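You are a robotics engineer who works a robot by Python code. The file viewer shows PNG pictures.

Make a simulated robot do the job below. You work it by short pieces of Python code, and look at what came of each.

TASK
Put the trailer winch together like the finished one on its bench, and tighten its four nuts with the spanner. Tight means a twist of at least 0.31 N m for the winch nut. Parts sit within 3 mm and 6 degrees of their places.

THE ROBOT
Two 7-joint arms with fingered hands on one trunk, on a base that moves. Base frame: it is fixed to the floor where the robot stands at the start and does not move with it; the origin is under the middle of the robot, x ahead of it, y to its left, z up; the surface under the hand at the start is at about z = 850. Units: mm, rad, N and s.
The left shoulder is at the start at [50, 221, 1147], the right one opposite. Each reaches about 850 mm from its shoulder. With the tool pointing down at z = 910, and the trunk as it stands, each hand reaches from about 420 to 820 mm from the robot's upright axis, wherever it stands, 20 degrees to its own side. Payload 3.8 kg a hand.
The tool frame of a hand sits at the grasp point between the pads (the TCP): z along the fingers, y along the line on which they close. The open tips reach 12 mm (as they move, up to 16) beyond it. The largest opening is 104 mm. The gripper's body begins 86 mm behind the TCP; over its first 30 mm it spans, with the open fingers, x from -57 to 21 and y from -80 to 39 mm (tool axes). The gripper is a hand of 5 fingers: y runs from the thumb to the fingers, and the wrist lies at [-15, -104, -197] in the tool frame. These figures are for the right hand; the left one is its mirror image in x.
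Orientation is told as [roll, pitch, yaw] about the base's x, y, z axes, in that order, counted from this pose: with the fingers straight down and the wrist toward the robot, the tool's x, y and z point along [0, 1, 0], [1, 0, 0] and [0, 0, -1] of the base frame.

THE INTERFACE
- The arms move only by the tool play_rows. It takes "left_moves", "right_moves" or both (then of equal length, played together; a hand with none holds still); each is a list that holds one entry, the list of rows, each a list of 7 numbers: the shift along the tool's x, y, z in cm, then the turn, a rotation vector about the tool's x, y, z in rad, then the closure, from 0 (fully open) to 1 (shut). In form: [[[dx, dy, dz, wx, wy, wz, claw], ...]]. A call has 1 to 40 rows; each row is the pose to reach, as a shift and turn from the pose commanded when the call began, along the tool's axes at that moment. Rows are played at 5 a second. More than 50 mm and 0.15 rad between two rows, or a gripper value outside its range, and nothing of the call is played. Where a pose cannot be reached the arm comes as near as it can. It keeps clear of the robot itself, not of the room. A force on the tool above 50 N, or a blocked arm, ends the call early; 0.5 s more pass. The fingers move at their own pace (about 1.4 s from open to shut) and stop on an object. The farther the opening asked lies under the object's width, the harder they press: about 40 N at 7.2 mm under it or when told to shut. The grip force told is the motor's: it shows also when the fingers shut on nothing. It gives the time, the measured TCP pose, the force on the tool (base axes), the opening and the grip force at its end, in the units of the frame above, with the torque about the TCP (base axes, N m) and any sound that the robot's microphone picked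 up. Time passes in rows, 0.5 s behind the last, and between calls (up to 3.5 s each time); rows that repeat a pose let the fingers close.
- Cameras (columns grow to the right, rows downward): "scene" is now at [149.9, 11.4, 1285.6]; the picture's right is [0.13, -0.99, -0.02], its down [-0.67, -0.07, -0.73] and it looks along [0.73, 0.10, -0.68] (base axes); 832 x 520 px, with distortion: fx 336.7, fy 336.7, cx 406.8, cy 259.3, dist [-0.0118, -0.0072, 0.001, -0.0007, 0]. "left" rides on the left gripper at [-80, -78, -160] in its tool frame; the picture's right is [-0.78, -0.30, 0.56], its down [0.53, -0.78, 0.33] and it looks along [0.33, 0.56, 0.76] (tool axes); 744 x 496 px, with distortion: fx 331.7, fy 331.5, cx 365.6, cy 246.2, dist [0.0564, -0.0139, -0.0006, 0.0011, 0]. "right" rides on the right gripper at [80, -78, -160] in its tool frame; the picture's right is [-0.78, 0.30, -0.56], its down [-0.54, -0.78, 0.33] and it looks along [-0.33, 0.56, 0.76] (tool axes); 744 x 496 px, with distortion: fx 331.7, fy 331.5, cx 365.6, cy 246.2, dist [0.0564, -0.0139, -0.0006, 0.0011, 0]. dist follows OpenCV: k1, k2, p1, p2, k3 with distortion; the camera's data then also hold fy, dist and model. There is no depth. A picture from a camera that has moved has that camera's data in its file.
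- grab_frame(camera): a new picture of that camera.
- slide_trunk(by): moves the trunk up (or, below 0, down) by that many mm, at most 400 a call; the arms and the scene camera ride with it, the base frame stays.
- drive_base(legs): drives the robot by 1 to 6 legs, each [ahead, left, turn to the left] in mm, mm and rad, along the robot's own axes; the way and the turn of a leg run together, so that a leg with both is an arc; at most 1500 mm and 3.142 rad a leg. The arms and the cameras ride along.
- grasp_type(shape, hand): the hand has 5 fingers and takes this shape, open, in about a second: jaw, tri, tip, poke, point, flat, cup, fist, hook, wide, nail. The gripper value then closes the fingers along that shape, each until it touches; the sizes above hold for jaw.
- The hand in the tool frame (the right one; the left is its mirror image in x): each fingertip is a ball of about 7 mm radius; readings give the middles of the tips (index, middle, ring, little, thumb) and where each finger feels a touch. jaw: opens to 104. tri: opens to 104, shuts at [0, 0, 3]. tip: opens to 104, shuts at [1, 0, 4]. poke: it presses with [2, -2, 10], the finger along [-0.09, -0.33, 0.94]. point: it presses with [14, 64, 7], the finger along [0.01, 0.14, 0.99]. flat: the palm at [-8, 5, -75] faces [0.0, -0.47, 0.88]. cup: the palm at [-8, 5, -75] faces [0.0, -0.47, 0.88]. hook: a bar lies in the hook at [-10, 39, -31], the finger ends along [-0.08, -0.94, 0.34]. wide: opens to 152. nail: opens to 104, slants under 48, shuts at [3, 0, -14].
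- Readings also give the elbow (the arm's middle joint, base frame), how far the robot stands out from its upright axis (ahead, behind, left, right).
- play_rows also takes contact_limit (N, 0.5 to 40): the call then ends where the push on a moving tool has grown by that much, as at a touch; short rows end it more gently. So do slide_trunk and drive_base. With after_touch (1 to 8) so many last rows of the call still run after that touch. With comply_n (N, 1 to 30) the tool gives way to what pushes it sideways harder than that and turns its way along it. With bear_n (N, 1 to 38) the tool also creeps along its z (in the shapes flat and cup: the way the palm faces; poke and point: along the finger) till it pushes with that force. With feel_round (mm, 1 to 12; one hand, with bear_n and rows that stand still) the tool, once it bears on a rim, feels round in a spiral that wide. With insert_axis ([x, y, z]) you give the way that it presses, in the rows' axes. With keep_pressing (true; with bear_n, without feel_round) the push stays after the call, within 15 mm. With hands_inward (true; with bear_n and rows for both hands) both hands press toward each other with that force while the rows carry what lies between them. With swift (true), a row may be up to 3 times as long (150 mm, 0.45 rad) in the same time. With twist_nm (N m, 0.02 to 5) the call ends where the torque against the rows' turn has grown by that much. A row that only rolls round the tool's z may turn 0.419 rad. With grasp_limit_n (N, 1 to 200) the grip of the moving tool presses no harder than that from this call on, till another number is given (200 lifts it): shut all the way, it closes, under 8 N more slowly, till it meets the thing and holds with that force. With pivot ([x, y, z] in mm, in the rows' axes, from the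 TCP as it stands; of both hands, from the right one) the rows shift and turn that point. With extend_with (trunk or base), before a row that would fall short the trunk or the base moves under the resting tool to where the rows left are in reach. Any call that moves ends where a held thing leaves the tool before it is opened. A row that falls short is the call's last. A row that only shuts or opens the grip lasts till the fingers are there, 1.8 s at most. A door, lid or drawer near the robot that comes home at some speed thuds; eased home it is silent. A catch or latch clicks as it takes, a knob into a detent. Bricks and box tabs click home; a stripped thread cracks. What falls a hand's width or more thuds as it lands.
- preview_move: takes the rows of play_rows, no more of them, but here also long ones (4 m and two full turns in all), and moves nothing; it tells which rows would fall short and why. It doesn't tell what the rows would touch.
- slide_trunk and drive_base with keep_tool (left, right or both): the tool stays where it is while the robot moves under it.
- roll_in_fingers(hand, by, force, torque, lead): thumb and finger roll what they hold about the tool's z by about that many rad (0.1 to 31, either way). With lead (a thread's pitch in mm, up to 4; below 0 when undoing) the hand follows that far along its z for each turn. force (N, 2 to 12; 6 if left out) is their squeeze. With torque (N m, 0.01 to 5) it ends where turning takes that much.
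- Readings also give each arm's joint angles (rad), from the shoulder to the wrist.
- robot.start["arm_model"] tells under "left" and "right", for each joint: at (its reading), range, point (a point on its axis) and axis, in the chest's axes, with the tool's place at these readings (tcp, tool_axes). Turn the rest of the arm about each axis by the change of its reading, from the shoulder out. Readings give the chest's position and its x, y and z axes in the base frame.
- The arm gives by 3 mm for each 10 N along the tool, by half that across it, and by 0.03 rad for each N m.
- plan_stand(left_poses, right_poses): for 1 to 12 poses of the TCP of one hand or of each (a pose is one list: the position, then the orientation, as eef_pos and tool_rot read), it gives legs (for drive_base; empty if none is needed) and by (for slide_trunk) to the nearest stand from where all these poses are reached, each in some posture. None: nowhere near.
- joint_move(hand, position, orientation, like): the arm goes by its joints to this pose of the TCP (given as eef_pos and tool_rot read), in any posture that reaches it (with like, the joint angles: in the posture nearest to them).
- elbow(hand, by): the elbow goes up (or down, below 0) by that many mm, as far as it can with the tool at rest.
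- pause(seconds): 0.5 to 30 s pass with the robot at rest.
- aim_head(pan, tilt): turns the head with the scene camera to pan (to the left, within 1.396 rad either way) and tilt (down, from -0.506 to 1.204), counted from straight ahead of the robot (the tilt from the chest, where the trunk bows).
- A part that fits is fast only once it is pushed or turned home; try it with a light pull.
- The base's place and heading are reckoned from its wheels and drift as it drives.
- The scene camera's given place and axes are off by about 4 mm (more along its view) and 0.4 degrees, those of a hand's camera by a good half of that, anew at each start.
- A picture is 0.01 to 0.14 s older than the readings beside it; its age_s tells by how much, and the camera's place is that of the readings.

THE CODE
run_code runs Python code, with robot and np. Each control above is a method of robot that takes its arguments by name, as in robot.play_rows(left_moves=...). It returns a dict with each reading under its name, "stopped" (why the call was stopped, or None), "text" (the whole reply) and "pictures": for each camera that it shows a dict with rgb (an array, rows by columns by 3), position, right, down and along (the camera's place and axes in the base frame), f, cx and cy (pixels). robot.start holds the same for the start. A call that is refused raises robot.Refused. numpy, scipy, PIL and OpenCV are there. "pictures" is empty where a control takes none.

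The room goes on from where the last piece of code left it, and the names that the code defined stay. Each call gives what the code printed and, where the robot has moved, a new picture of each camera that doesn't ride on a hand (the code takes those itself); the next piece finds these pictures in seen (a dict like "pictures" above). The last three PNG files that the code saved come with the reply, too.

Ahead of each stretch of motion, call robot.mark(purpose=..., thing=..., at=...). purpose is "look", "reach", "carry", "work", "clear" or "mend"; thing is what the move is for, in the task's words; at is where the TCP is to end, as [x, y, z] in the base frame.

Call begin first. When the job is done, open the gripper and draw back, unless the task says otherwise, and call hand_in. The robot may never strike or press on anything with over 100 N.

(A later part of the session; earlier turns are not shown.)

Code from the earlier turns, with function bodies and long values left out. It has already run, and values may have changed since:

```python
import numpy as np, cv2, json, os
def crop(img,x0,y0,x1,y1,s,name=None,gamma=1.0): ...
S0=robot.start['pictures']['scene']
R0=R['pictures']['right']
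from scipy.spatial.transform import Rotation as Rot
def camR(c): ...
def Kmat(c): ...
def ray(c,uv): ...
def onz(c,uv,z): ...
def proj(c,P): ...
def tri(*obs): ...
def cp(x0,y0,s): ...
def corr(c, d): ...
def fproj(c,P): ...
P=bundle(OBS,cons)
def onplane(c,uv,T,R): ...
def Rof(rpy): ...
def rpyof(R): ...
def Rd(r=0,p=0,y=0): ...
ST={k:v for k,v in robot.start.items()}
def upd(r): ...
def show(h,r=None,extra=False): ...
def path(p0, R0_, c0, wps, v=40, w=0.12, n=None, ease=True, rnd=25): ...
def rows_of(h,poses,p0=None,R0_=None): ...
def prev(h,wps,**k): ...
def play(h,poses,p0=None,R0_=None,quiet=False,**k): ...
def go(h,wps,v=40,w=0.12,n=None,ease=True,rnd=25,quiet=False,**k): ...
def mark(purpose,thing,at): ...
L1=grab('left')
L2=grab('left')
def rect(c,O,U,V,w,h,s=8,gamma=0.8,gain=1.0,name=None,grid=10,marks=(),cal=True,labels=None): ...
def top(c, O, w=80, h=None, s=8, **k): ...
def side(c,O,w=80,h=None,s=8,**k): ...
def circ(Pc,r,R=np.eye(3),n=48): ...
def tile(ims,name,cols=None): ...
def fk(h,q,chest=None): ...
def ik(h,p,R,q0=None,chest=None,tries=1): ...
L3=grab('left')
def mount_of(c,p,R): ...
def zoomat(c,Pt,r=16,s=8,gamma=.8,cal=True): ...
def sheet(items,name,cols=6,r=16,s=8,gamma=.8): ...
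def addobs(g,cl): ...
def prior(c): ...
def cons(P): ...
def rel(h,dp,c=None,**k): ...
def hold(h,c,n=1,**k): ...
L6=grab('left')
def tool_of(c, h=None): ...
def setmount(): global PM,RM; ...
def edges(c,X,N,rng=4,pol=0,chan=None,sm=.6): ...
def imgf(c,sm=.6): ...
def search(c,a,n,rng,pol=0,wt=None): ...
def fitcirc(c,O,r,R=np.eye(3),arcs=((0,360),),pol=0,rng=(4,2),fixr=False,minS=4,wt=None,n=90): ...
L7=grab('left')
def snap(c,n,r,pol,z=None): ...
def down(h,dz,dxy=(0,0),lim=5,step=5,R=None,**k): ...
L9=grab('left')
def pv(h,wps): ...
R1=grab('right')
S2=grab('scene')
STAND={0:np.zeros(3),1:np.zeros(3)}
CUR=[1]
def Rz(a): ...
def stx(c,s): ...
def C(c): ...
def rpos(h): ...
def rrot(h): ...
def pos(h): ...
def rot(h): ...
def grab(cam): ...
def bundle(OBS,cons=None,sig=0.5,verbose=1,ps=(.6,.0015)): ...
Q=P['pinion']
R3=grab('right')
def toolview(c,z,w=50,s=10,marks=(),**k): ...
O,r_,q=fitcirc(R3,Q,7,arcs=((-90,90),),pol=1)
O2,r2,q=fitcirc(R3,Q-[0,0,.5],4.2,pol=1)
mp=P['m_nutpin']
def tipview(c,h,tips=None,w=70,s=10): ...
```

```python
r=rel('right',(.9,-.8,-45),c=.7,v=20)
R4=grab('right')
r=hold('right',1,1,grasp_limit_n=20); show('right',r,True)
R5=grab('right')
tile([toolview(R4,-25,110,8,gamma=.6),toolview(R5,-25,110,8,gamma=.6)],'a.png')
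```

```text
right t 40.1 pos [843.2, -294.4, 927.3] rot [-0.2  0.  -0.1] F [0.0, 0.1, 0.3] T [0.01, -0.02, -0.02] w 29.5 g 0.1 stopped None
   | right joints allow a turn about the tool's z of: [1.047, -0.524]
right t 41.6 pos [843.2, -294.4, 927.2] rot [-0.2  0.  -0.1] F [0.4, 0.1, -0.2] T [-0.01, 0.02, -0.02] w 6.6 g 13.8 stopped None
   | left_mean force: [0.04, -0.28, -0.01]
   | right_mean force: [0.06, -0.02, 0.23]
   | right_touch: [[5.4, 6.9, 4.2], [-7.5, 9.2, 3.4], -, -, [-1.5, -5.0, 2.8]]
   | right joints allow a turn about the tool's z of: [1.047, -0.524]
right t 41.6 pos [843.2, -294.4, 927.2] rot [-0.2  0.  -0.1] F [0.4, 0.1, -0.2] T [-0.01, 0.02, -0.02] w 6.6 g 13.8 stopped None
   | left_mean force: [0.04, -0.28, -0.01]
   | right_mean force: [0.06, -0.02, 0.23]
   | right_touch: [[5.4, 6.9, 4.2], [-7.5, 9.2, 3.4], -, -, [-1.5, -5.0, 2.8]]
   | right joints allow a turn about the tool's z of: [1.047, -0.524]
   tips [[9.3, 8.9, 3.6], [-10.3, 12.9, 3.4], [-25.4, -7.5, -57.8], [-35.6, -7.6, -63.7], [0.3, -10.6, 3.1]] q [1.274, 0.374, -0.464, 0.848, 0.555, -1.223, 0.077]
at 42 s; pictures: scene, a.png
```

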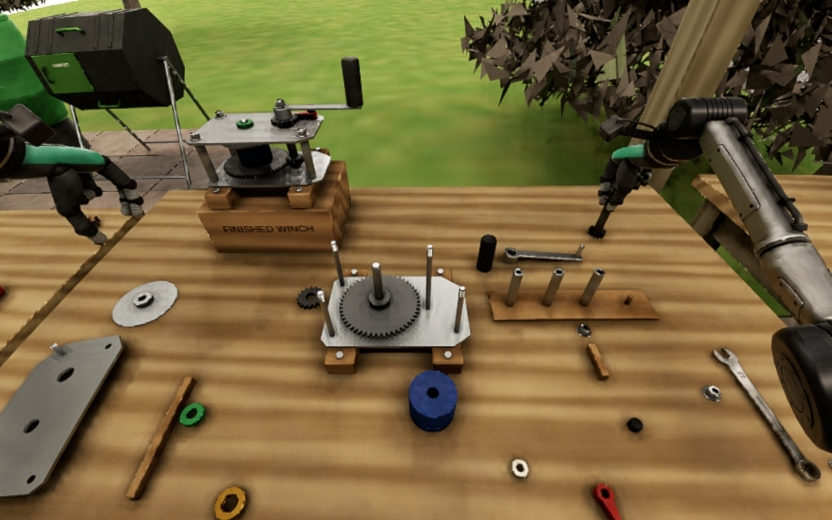

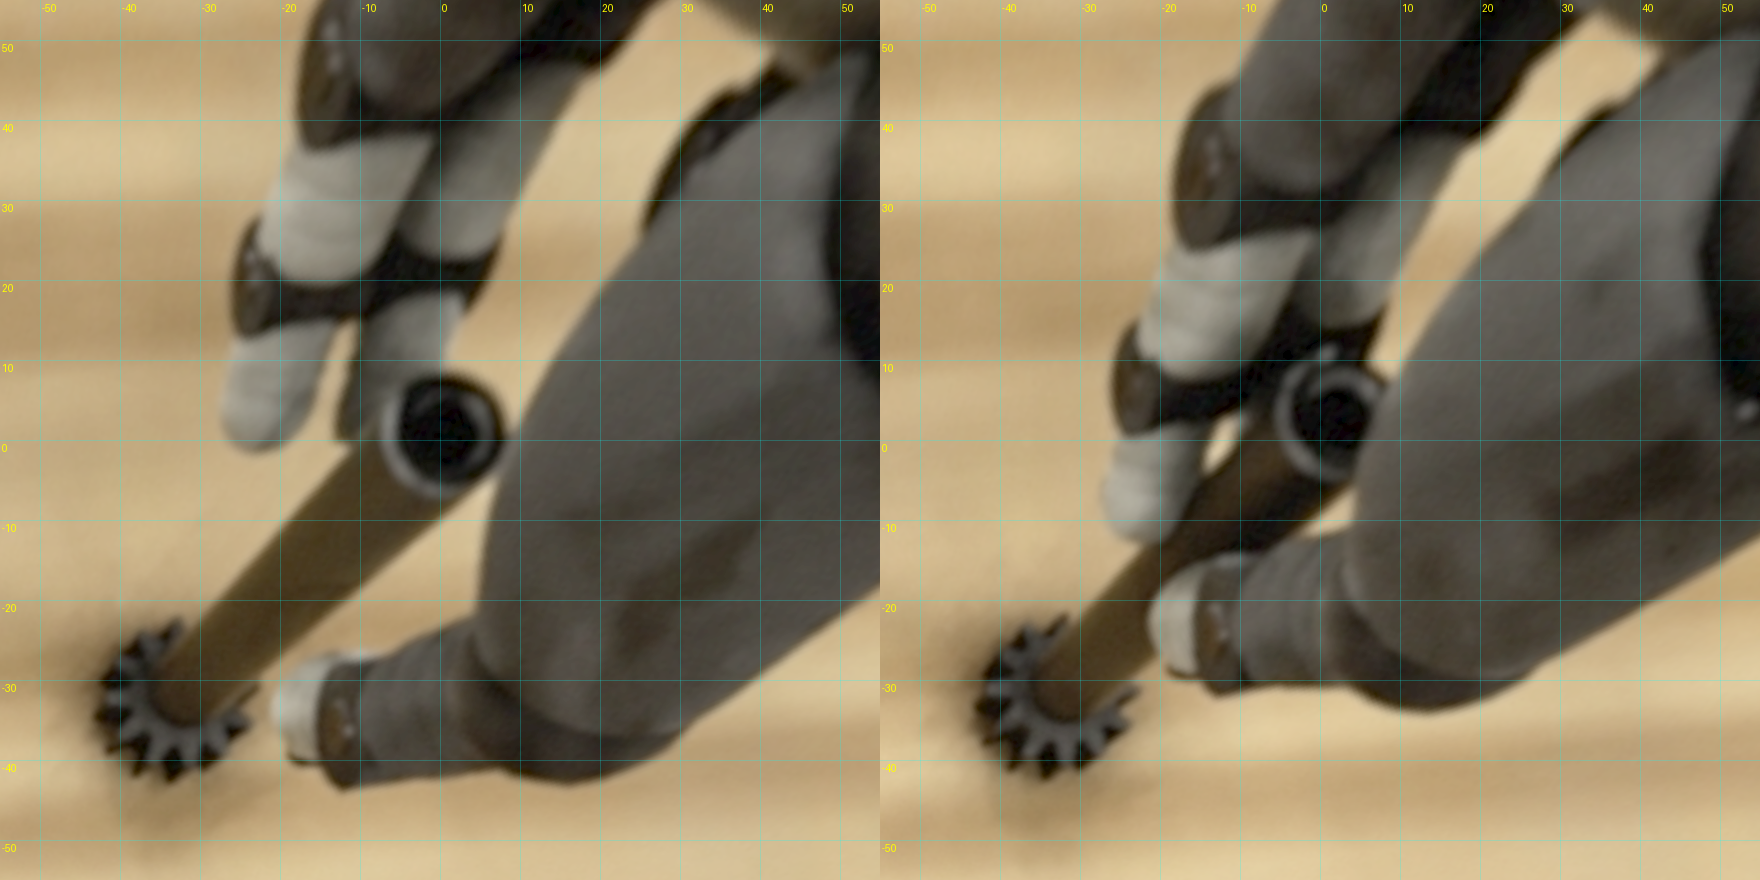

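```python
mark('carry','pinion shaft',(585.7,27.6,1095))
p=pos('right')
r=go('right',[(p+[0,0,30],None,None),(p+[-70,60,150],None,None)],v=30,rnd=20); show('right',r,True)
R6=grab('right'); S3=grab('scene'); L11=grab('left')
p,R=tool_of(R6); B=p+R@[0,0,70]
tile([toolview(R6,-25,110,6,gamma=.6),side(S3,B,70,70,9,gamma=.5,grid=5),crop(L11['rgb'],0,0,744,496,.88)],'a.png')
```

```text
right t 43.8 pos [773.5, -235.0, 1077.3] rot [-0.2 -0.1 -0.1] F [-1.0, 0.2, -1.9] T [0.01, 0.02, -0.02] w 5.7 g 20.3 stopped None
   | right_touch: [[4.9, 6.7, 3.9], [-7.1, 8.8, 4.3], -, -, [0.2, -4.7, 2.9]]
   | right joints allow a turn about the tool's z of: [1.396, -1.222]
right t 43.8 pos [773.5, -235.0, 1077.3] rot [-0.2 -0.1 -0.1] F [-1.0, 0.2, -1.9] T [0.01, 0.02, -0.02] w 5.7 g 20.3 stopped None
   | right_touch: [[4.9, 6.7, 3.9], [-7.1, 8.8, 4.3], -, -, [0.2, -4.7, 2.9]]
   | right joints allow a turn about the tool's z of: [1.396, -1.222]
   tips [[7.1, 8.9, 4.2], [-9.4, 13.9, 4.8], [-23.7, -5.6, -66.2], [-37.3, -5.6, -70.2], [-0.7, -9.2, 3.4]] q [1.354, 0.421, -0.464, 1.306, 0.579, -1.681, 0.293]
at 44 s; pictures: scene, a.png
```

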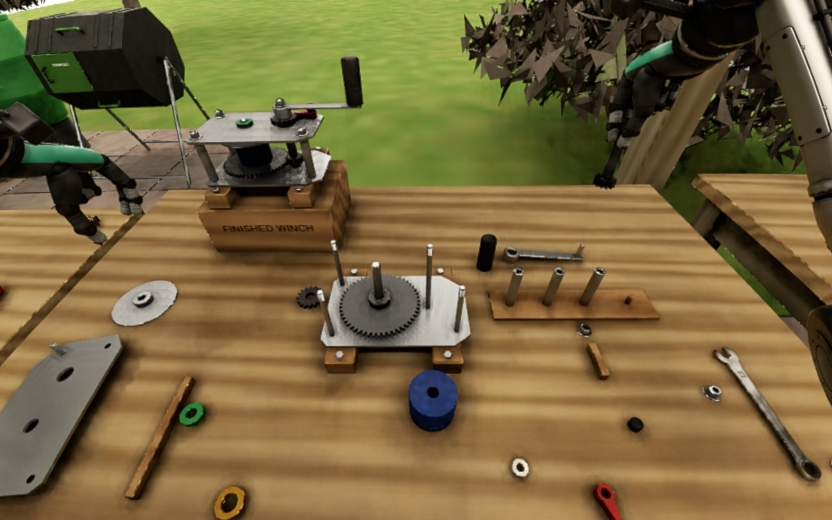

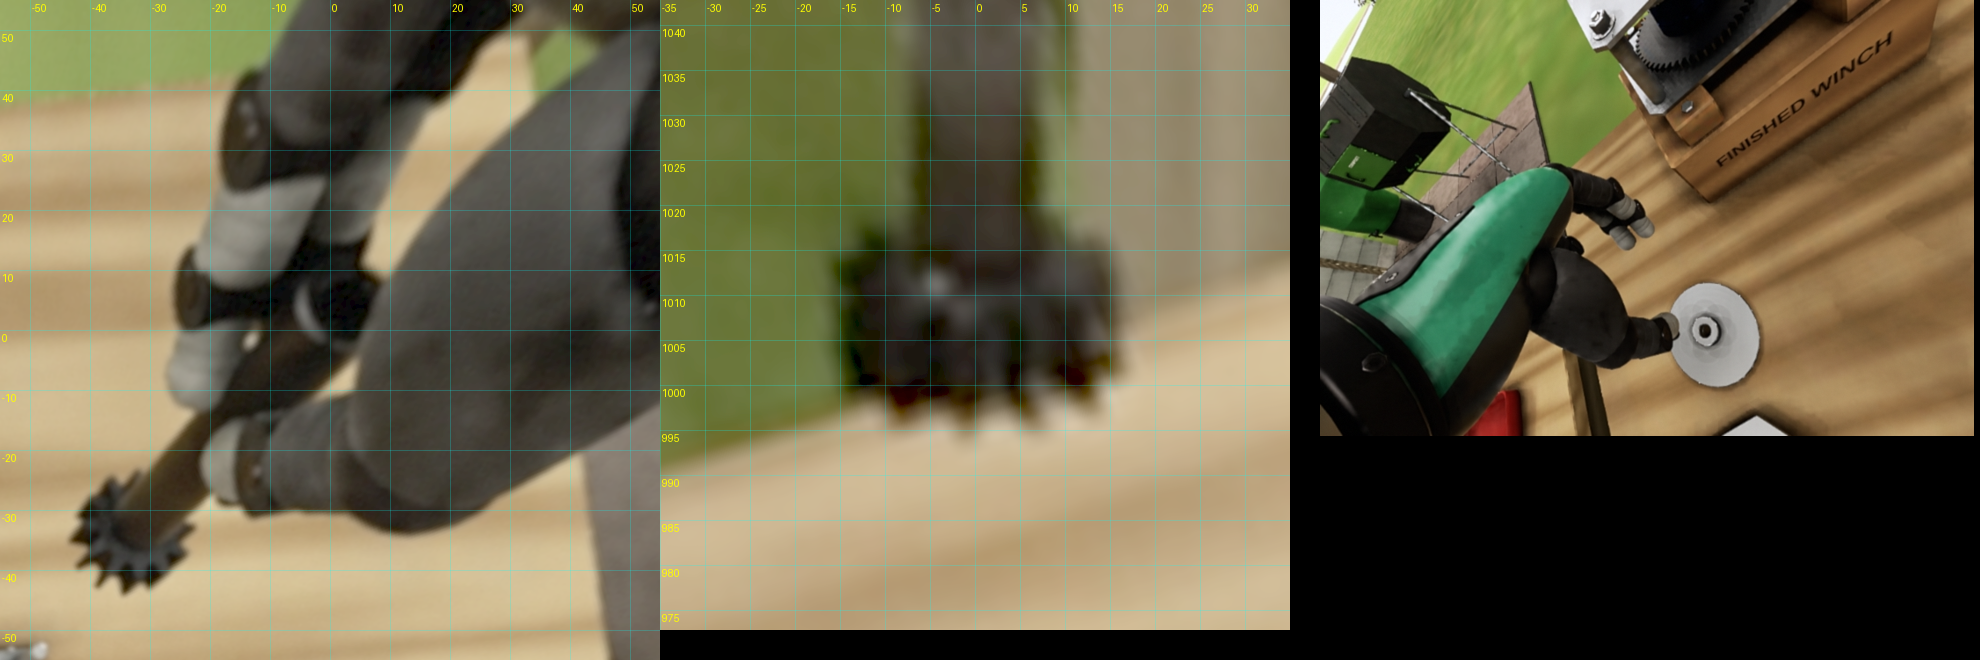

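```python
n1=P['nut1']
tile([top(R1,n1-[0,0,8],36,s=11,grid=5),top(R0,n1-[0,0,8],36,s=11,grid=5),top(R0,P['washer'],36,s=11,grid=5),top(S3,P['washer'],36,s=11,grid=5),
top(S3,P['nut2']-[0,0,6],36,s=11,grid=5),top(R0,P['cap'],36,s=11,grid=5,gamma=.5),top(S3,P['cap'],36,s=11,grid=5,gamma=.5),top(L1,P['m_nutFR']-[0,0,10.5],36,s=11,grid=5),
side(L7,P['pin_bot'],36,s=11,grid=5),side(L9,P['pin_bot'],36,s=11,grid=5),side(L6,P['axle_top']-[0,0,85],36,s=11,grid=5),top(L6,P['axle_top']-[0,0,82],36,s=11,grid=5)],'a.png',4)
```

```text
at 44 s; pictures: a.png
```

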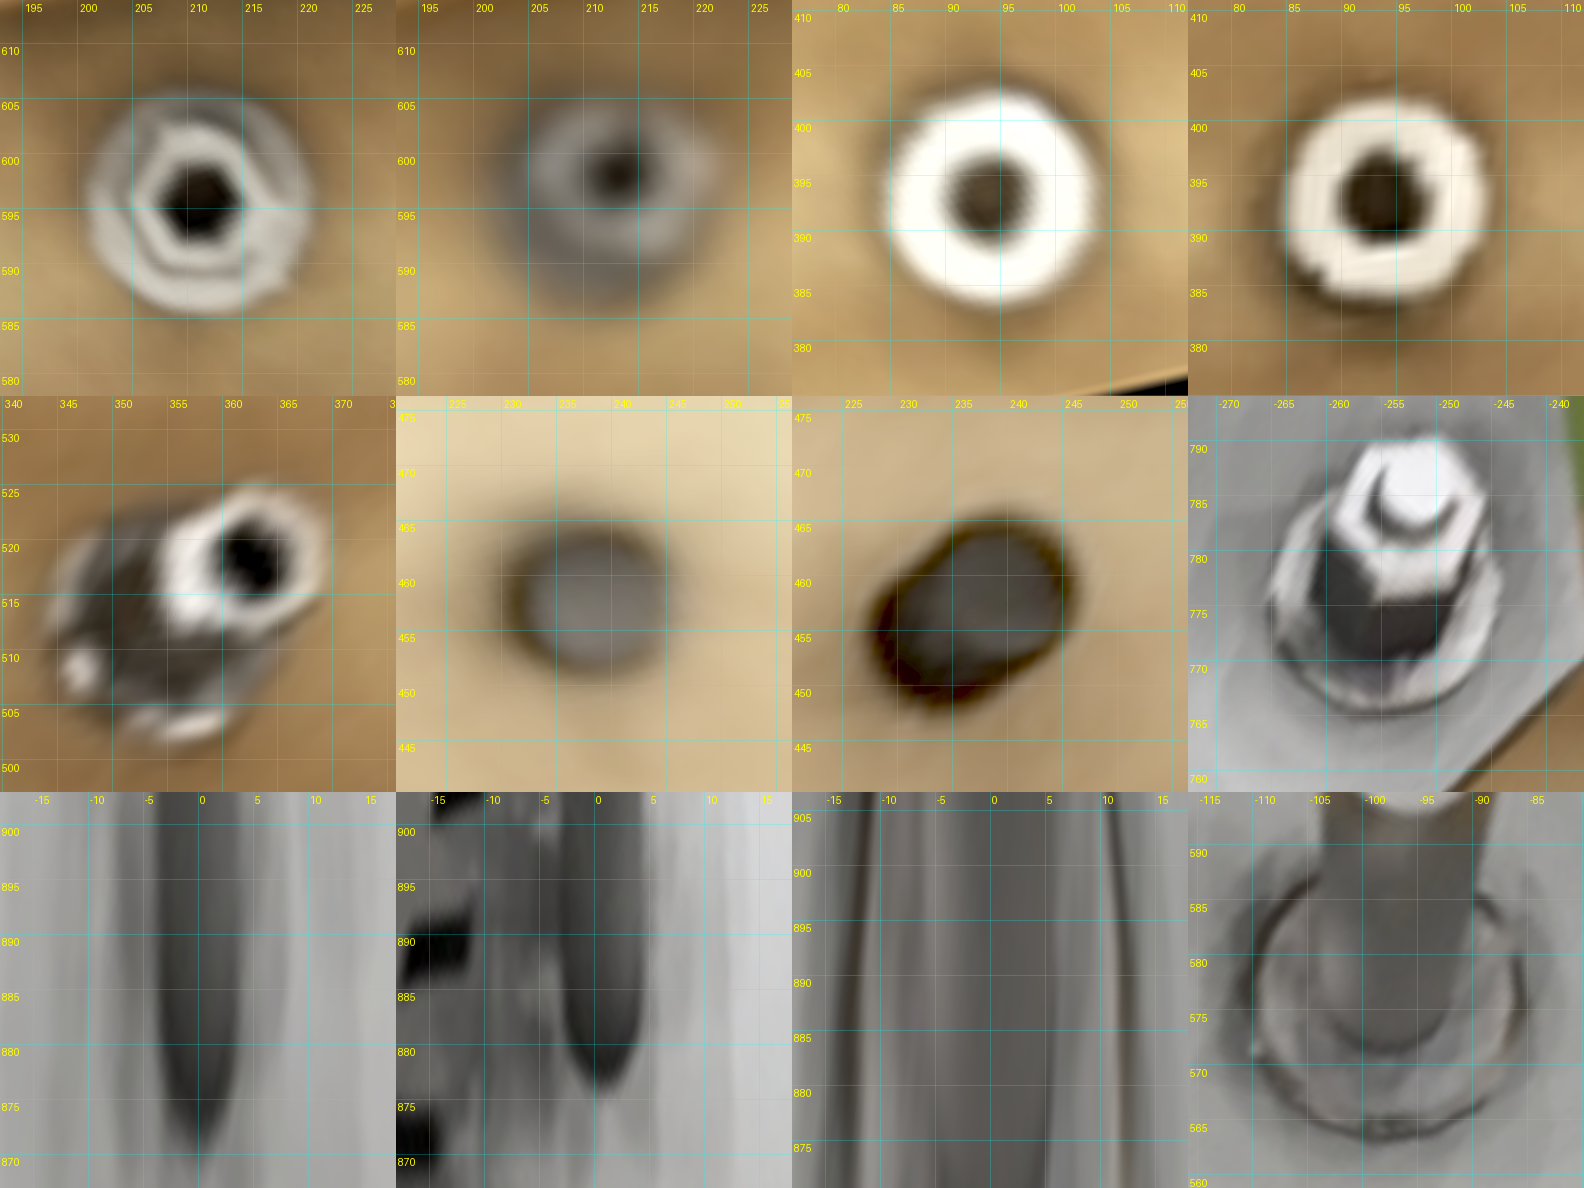

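```python
W_=P['washer']
mark('reach','pinion bush',(W_[0],W_[1],860))
r=upd(robot.drive_base(legs=[[-105,0,0]])); print(r['robot x, y, heading'],r['stopped'])
STAND[2]=STAND[1].copy(); CUR[0]=2
S4=grab('scene')
for y in (-20,-35,-50):
    print(y,pv('left',[((470,200,1060),Rd(0,0,y/2)),((W_[0],W_[1],960),Rd(0,0,y)),((W_[0],W_[1],860),Rd(0,0,y))]))
    e,q=ik('left',np.array((W_[0],W_[1],860)),Rd(0,0,y)); print(round(e,1),q,fk('left',q)[2][3])
    e,q=ik('left',np.array((585,27,1020)),Rd(0,0,y)); print(round(e,1),q,fk('left',q)[2][3])
g=sheet([(S4,n) for n in ['pin_top','axle_top','FL_top','BL_top','FR_top','boltFL','boltFR','washer','drum','sp1','sp3','nut2','cap','flange','green','m_axle']],'a.png',cols=8,r=12,s=8)
```

```text
[0.4, 0.1, 0.002] None
-20 every row is in reach
0.0 [ 0.79  0.19 -1.13  2.05  0.2  -1.7   0.9 ] [239.09 248.91 920.17]
0.0 [ 1.33  0.38 -0.87  1.63  0.81 -1.58  0.57] [ 319.17  307.74 1058.46]
-35 every row is in reach
0.0 [ 0.76  0.23 -1.05  2.07  0.33 -1.57  0.63] [232.38 264.12 917.09]
0.0 [ 1.29  0.36 -0.78  1.59  0.92 -1.53  0.25] [ 316.02  306.14 1047.86]
-50 every row is in reach
0.0 [ 0.67  0.21 -0.92  2.05  0.45 -1.51  0.27] [213.2  258.21 902.2 ]
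0.0 [ 1.31  0.37 -0.76  1.5   1.1  -1.49 -0.04] [ 317.38  307.84 1053.21]
at 46 s; pictures: scene, a.png
```

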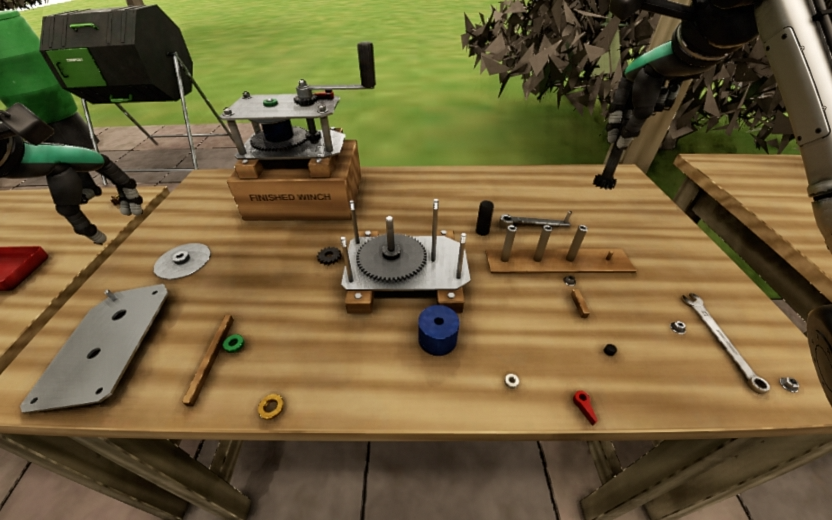

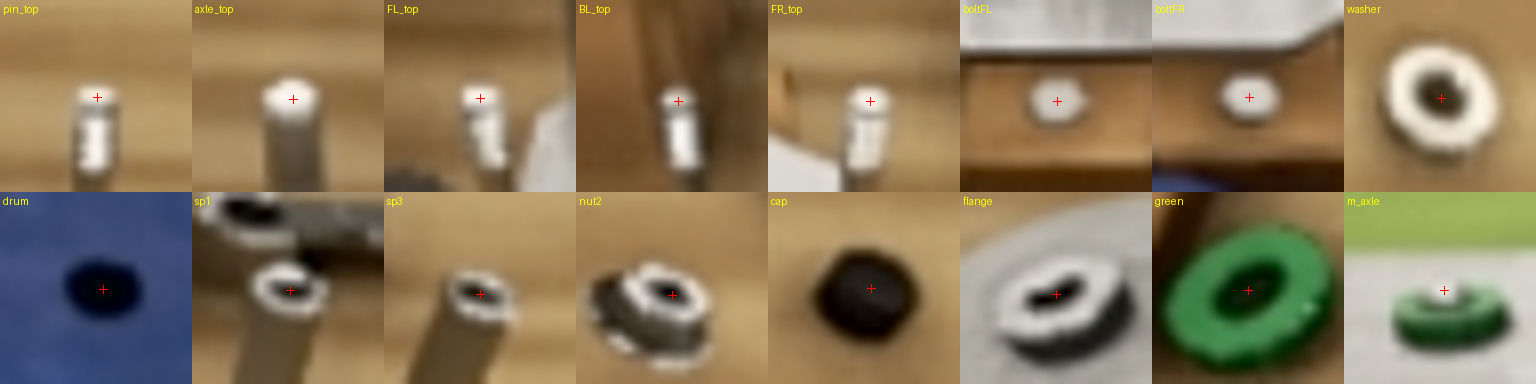

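```python
addobs(g,[(96,97),(291,97),(480,98),(679,100),(870,101),(1057,101),(1250,97),(1442,96),(104,290),(289,289),(480,294),(668,292),(1055,294),(1250,290),(1444,292)])
r=upd(robot.slide_trunk(by=100,keep_tool='both')); show('left',r); show('right',r); print(r['chest position'],r['chest axes'],r['left_elbow'],r['right_elbow'])
print(pv('left',[((430,200,1040),Rd(0,0,-10)),((W_[0],W_[1],960),Rd(0,0,-35)),((W_[0],W_[1],860),Rd(0,0,-35))]))
```

```text
left t 47.8 pos [481.3, 473.0, 1008.0] rot [-0.1  0.2  4.9] F [-0.6, -0.3, 0.3] T [-0.01, -0.02, 0.03] w 50.3 g 0.1 stopped None
   | right_touch: [[4.9, 6.2, 4.0], [-6.2, 9.9, 3.3], -, -, [-1.1, -5.7, 3.6]]
right t 47.8 pos [668.3, -234.3, 1075.6] rot [-0.2  0.1 -0.1] F [0.3, -0.2, -1.9] T [-0.02, 0.03, 0.02] w 5.8 g 20.1 stopped None
   | right_touch: [[4.9, 6.2, 4.0], [-6.2, 9.9, 3.3], -, -, [-1.1, -5.7, 3.6]]
[-15.0, 0.5, 1250.9] [[0.9988, 0.0006, -0.0492], [-0.0006, 1.0, 0.0], [0.0492, 0.0, 0.9988]] [72.5, 455.5, 1075.2] [275.2, -327.1, 1135.8]
every row is in reach
at 48 s; pictures: scene
```

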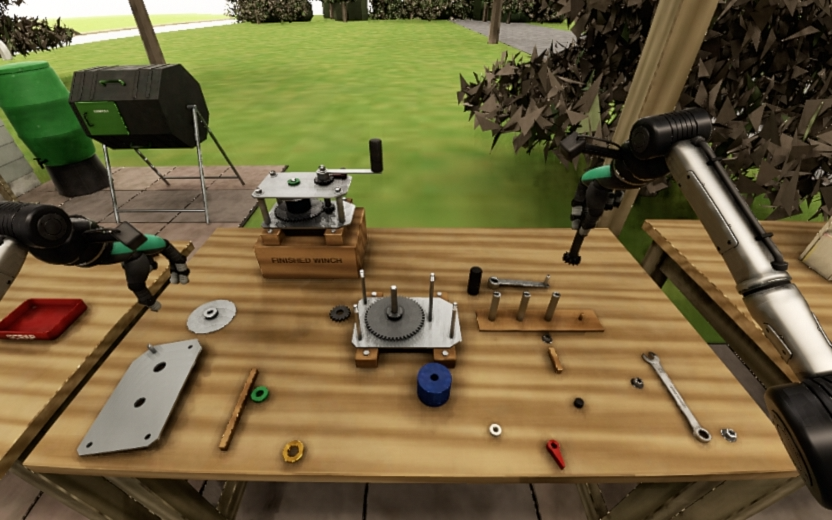

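```python
S5=grab('scene')
r=go('left',[((410,230,1000),Rd(0,0,-10),.55),((388,-60,945),Rd(0,0,-33),.6),((W_[0],W_[1],895),Rd(0,0,-35),.62)],v=45)
print(r['left_elbow'])
L12=grab('left')
tile([crop(S5['rgb'],0,280,110,360,6),top(L12,W_,50,s=12,grid=5),side(L12,W_,40,s=15,grid=5)],'a.png')
crop(L12['rgb'],0,0,744,496,1.5,'b.png')
```

```text
left t 51.5 pos [391.8, -93.4, 895.3] rot [  0.4   0.3 -35.1] F [0.1, 0.5, 0.0] T [0.02, -0.01, -0.01] w 39.1 g 0.0 stopped None
   | right_touch: [[2.9, 12.9, -10.7], [-7.5, 16.2, 4.8], -, -, [2.9, 2.6, 1.2]]
   | left joints allow a turn about the tool's z of: [3.491, -1.047]
[160.9, 245.8, 992.9]
at 51 s; pictures: scene, a.png, b.png
```

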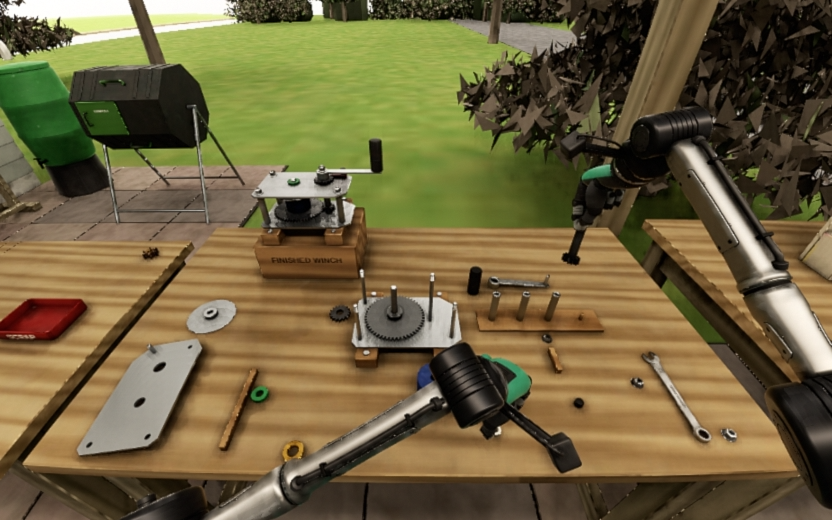

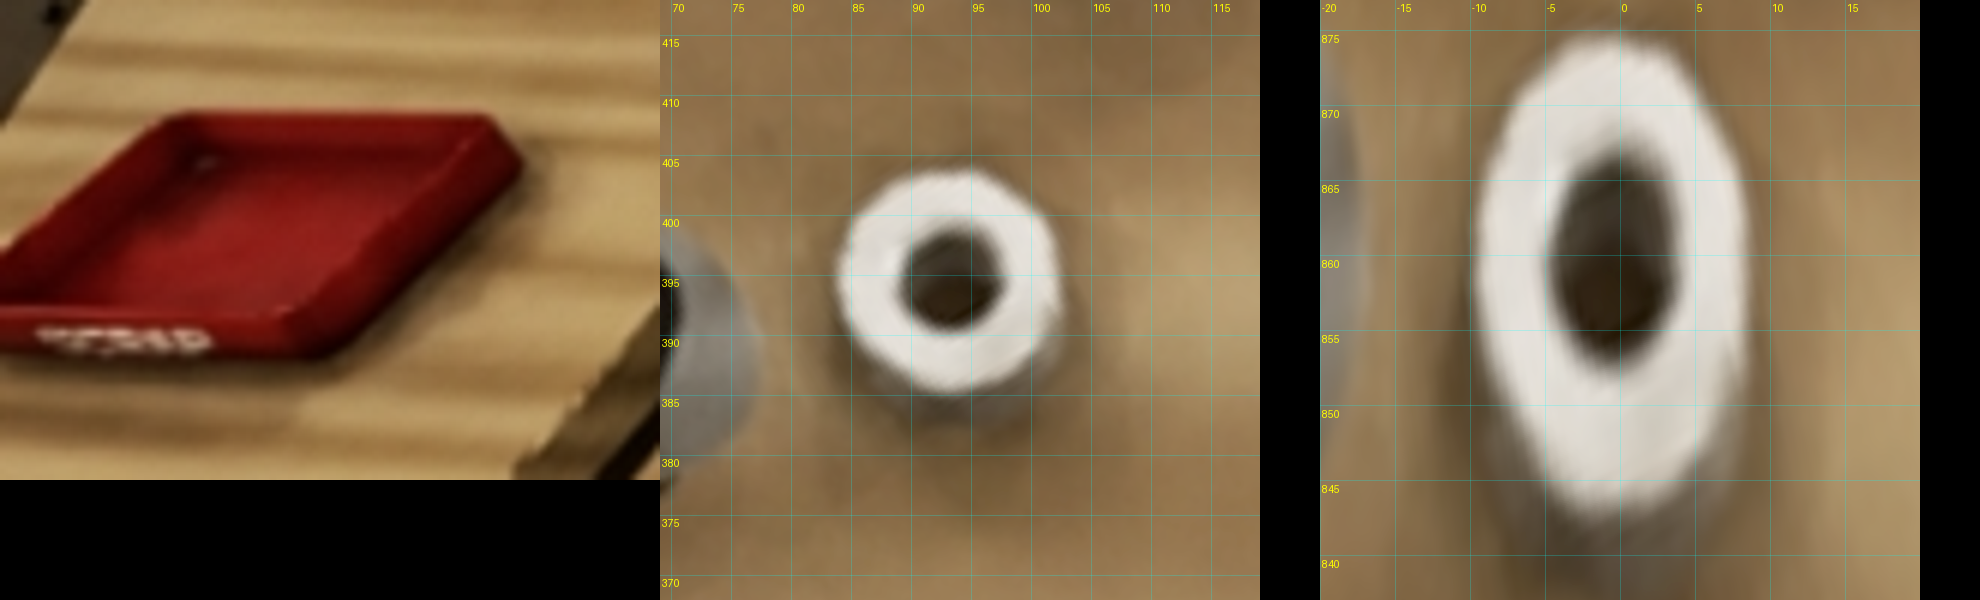

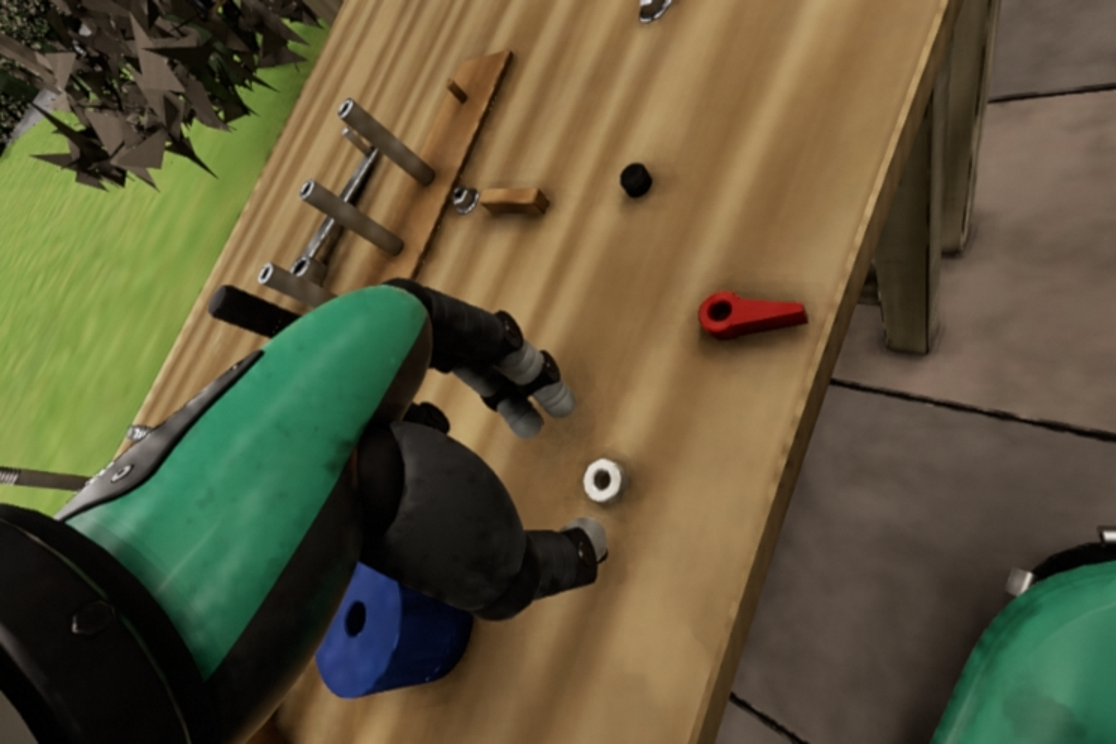

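```python
R7=grab('right'); S6=grab('scene'); show('right',ST,True)
p,R=tool_of(R7)
tile([toolview(R6,-25,110,6,gamma=.6),toolview(R7,-25,110,6,gamma=.6),side(S6,p+[0,0,-20],130,130,5,gamma=.5)],'a.png')
```

```text
right t 51.5 pos [669.1, -234.2, 1076.7] rot [-0.2  0.  -0.1] F [-1.2, 0.9, -0.6] T [-0.01, 0.02, 0.0] w 6.6 g 20.0 stopped None
   | right_touch: [[2.9, 12.9, -10.7], [-7.5, 16.2, 4.8], -, -, [2.9, 2.6, 1.2]]
   | left joints allow a turn about the tool's z of: [3.491, -1.047]
   tips [[7.1, 1.7, 1.2], [-10.1, 18.8, 5.6], [-23.7, -5.6, -66.2], [-37.3, -5.6, -70.2], [4.3, -0.6, 0.9]] q [1.105, 0.419, -0.51, 1.232, 0.548, -1.449, 0.291]
at 51 s; pictures: a.png
```

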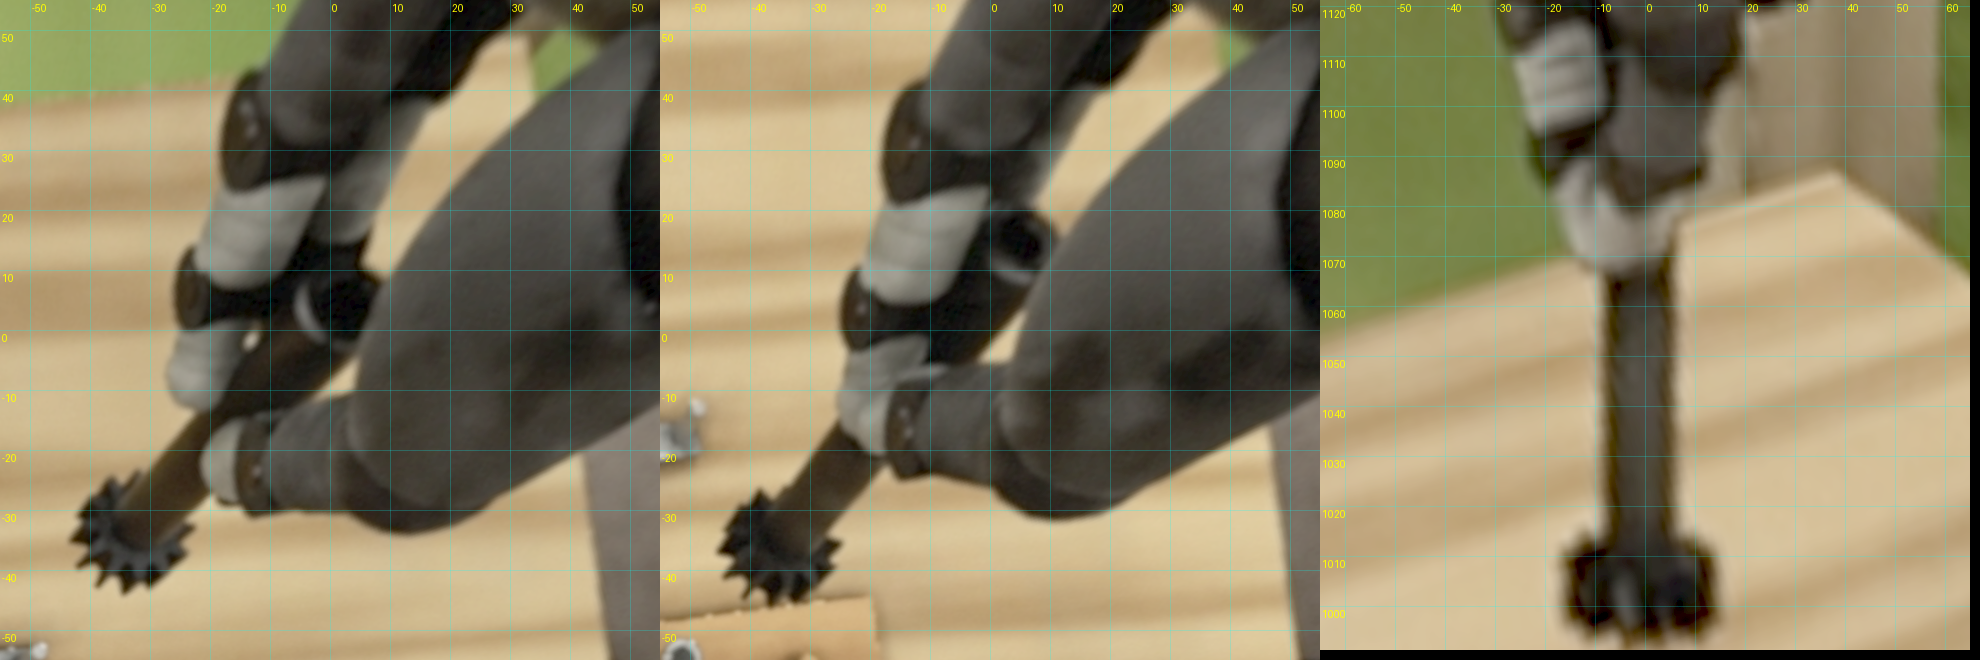

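```python
def align(R,a,d=(0,0,-1)):
    v=R@(np.array(a,float)/np.linalg.norm(a)); ax=np.cross(v,d); s=np.linalg.norm(ax)
    return Rot.from_rotvec(ax/max(s,1e-9)*np.arctan2(s,v@d)).as_matrix()@R
Rn=align(rot('right'),(7.4,-19.5,93)); b=np.array([4.6,-6.7,76]); T=np.array([562,-297,849.])
mark('mend','pinion shaft',T-Rn@b)
r=go('right',[(T+[10,5,95]-Rn@b,Rn,None),(T+[0,0,12]-Rn@b,Rn,None)],v=38); show('right',r,True)
R8=grab('right'); S7=grab('scene')
tile([toolview(R7,-25,110,6,gamma=.6),toolview(R8,-25,110,6,gamma=.6),side(S7,T+[0,0,50],130,130,5,gamma=.5)],'a.png')
```

```text
right t 53.5 pos [552.8, -295.0, 937.0] rot [ -4.5 -11.7   0.3] F [-0.6, 0.2, -1.3] T [0.03, 0.01, 0.01] w 7.0 g 19.9 stopped None
   | right_touch: [-, [-9.7, 14.6, 4.9], -, -, [4.1, 3.7, 0.4]]
   | right joints allow a turn about the tool's z of: [3.316, -3.316]
right t 53.5 pos [552.8, -295.0, 937.0] rot [ -4.5 -11.7   0.3] F [-0.6, 0.2, -1.3] T [0.03, 0.01, 0.01] w 7.0 g 19.9 stopped None
   | right_touch: [-, [-9.7, 14.6, 4.9], -, -, [4.1, 3.7, 0.4]]
   | right joints allow a turn about the tool's z of: [3.316, -3.316]
   tips [[9.2, 6.6, 3.4], [-11.9, 18.1, 5.1], [-23.7, -5.6, -66.2], [-37.3, -5.6, -70.2], [6.4, 1.1, -1.2]] q [0.325, 0.778, -0.332, 1.874, 0.396, -1.082, 0.496]
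at 54 s; pictures: scene, a.png
```

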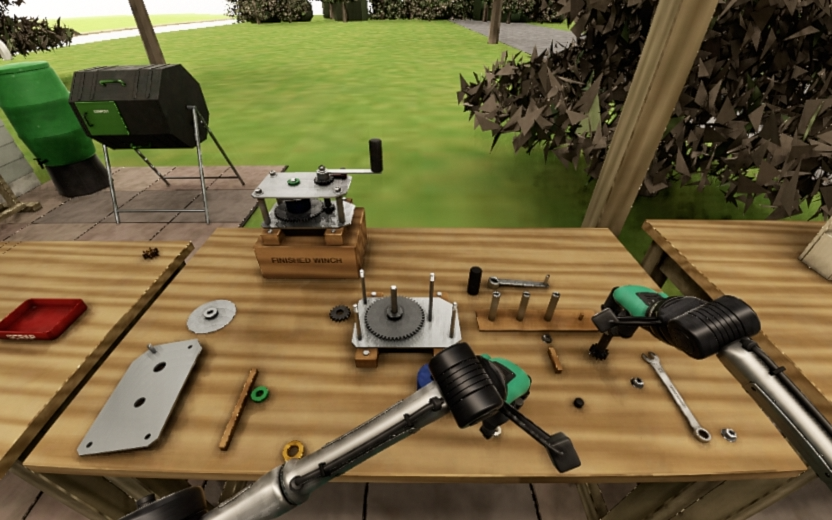

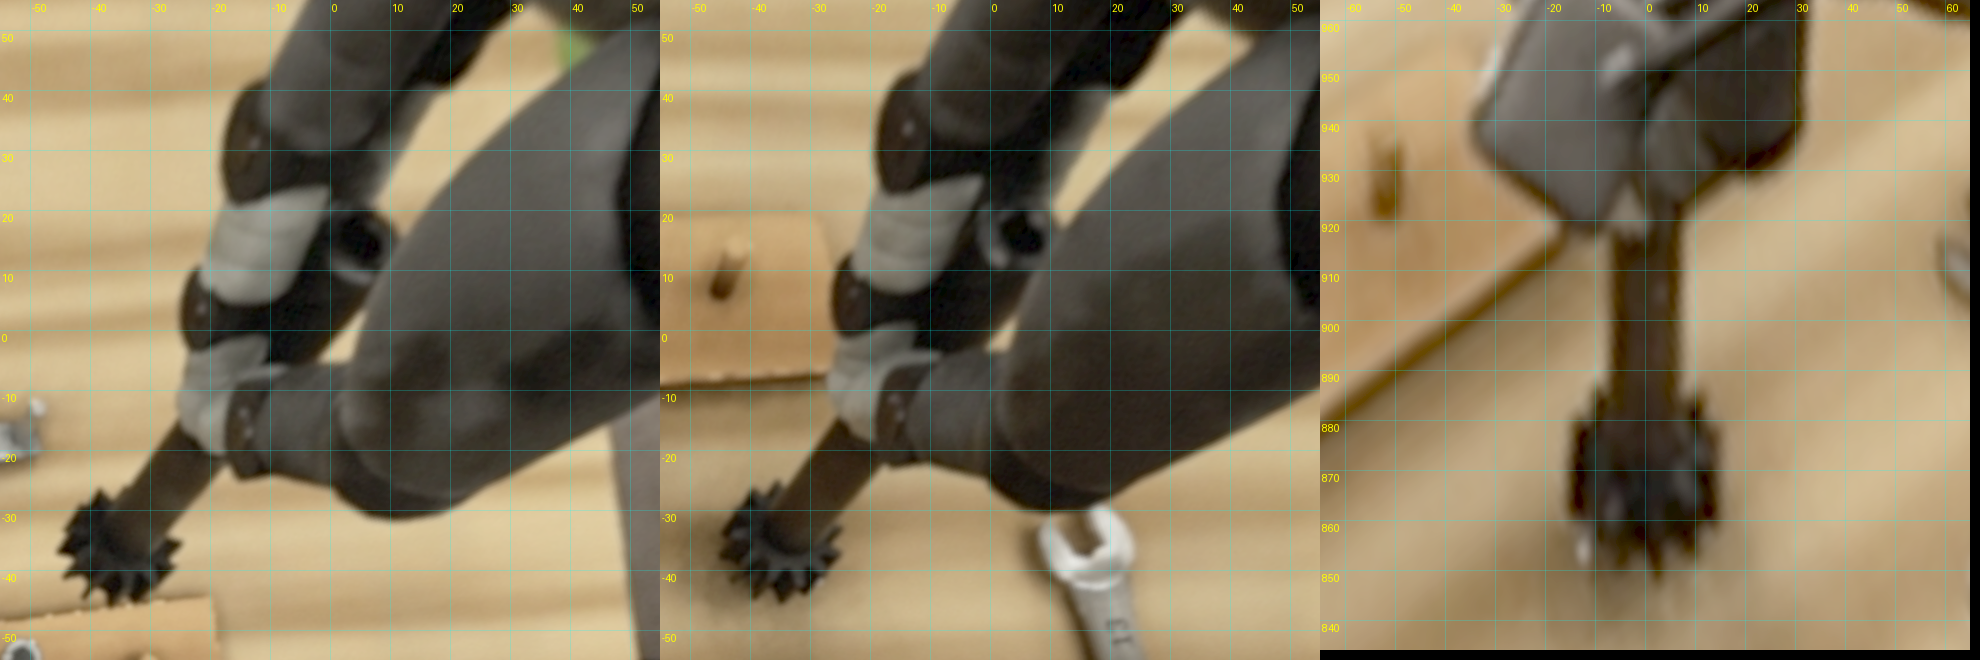

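```python
r=down('right',18,lim=3,step=3)
p,R=pos('right'),rot('right')
r=play('right',[(p,R,c) for c in (.92,.85,.76,.66,.55)]); show('right',r,True)
R9=grab('right'); S8=grab('scene')
tile([toolview(R9,-25,110,6,gamma=.6),side(S8,T+[0,0,50],130,130,5,gamma=.5)],'a.png')
```

```text
right t 55.3 pos [551.9, -295.2, 923.8] rot [ -4.5 -11.6   0.3] F [-0.7, 0.3, -1.3] T [0.03, 0.0, -0.02] w 6.2 g 19.7 stopped stopped in row 6 (right hand): the force on the tool changed by as much as was asked; the commanded pose now lies on the row's line, as far along as the tool got
   | right_touch: [-, [-9.2, 15.9, 5.2], -, -, [3.9, 3.9, 0.9]]
   | right joints allow a turn about the tool's z of: [3.316, -3.316]
   | stopped in row 6 (right hand): the force on the tool changed by as much as was asked; the commanded pose now lies on the row's line, as far along as the tool got
right t 57.8 pos [551.9, -295.3, 923.3] rot [ -4.6 -11.7   0.3] F [0.1, -0.5, -0.5] T [-0.02, -0.02, 0.0] w 46.9 g 0.1 stopped None
   | left_mean force: [-0.03, -0.12, 0.14]
   | right_mean force: [0.01, -0.04, 0.01]
   | right joints allow a turn about the tool's z of: [3.316, -3.316]
right t 57.8 pos [551.9, -295.3, 923.3] rot [ -4.6 -11.7   0.3] F [0.1, -0.5, -0.5] T [-0.02, -0.02, 0.0] w 46.9 g 0.1 stopped None
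   | left_mean force: [-0.03, -0.12, 0.14]
   | right_mean force: [0.01, -0.04, 0.01]
   | right joints allow a turn about the tool's z of: [3.316, -3.316]
   tips [[7.7, 30.0, 4.3], [-8.3, 30.9, 3.3], [-24.4, -5.7, -56.0], [-36.7, -8.3, -60.9], [-0.6, -31.3, 2.6]] q [0.307, 0.766, -0.339, 1.854, 0.374, -1.051, 0.499]
at 58 s; pictures: scene, a.png
```

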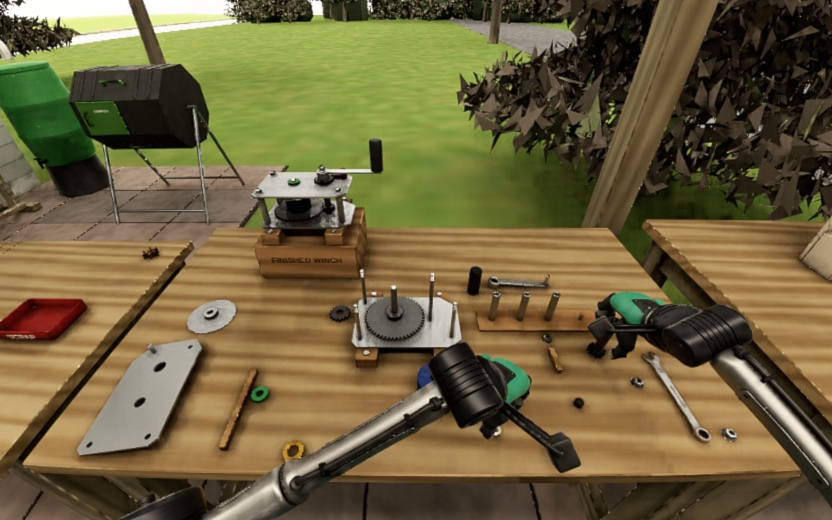

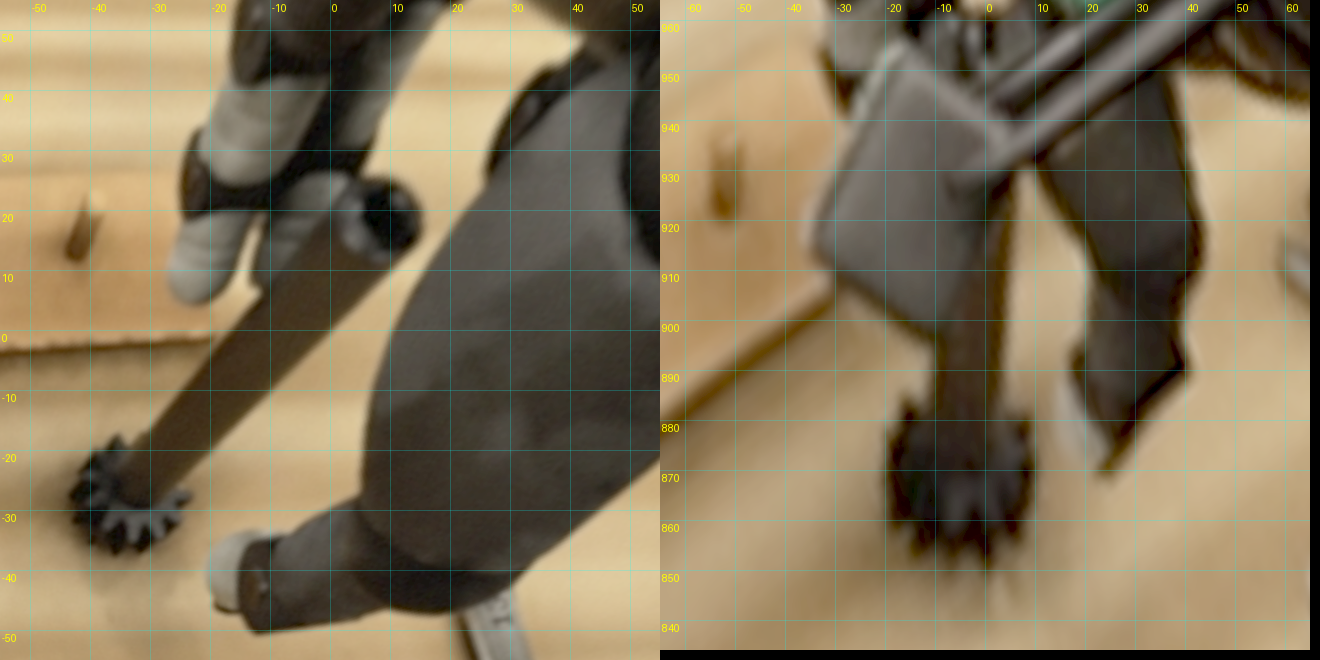

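```python
def tool_of(c,h=None):
    h=h or c['cam']; cc=C(c); Rt=camR(cc).T@RM[h]; return cc['position']-Rt@PM[h],Rt
O,r_,q=fitcirc(L12,(394.3,-93.2,856.5),9,pol=-1); p,R=tool_of(L12); print(O,r_,q,p)
d=(O-(p+R@[-.5,-1.0,0]))[:2]; print(d)
mark('reach','pinion bush',(O[0],O[1],860))
r=rel('left',(d[0],d[1],-27),c=.68,v=15)
r=down('left',11,lim=2.5,step=2.2)
L13=grab('left'); show('left',r,True)
toolview(L13,3,60,10,gamma=.7,grid=5).save('a.png')
```

```text
[394.89 -93.15 856.5 ] 9.051903308645892 (90, 84, 0.22) [392.47 -94.8  894.92]
[3.52 1.49]
left t 59.2 pos [396.4, -92.2, 866.7] rot [  0.3   0.2 -35.1] F [-0.1, 0.1, 1.2] T [0.02, 0.0, 0.04] w 32.2 g 0.1 stopped None
   | left joints allow a turn about the tool's z of: [2.967, -1.047]
left t 60.6 pos [396.3, -91.2, 861.6] rot [  0.3   0.3 -35.1] F [0.3, 0.5, 1.4] T [0.0, 0.03, -0.01] w 34.2 g 0.0 stopped stopped in row 5 (left hand): the force on the tool changed by as much as was asked; the commanded pose now lies on the row's line, as far along as the tool got
   | left_touch: [-, -, -, -, [-4.5, -28.8, 12.2]]
   | left joints allow a turn about the tool's z of: [2.793, -1.047]
   | stopped in row 5 (left hand): the force on the tool changed by as much as was asked; the commanded pose now lies on the row's line, as far along as the tool got
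left t 60.6 pos [396.3, -91.2, 861.6] rot [  0.3   0.3 -35.1] F [0.3, 0.5, 1.4] T [0.0, 0.03, -0.01] w 34.2 g 0.0 stopped stopped in row 5 (left hand): the force on the tool changed by as much as was asked; the commanded pose now lies on the row's line, as far along as the tool got
   | left_touch: [-, -, -, -, [-4.5, -28.8, 12.2]]
   | left joints allow a turn about the tool's z of: [2.793, -1.047]
   | stopped in row 5 (left hand): the force on the tool changed by as much as was asked; the commanded pose now lies on the row's line, as far along as the tool got
   tips [[-8.8, 23.9, 4.3], [9.8, 24.0, 3.3], [24.2, -6.4, -55.7], [36.1, -7.8, -61.4], [-0.4, -24.7, 3.2]] q [0.438, 0.188, -0.969, 1.829, 0.171, -1.297, 0.44]
at 61 s; pictures: scene, a.png
```

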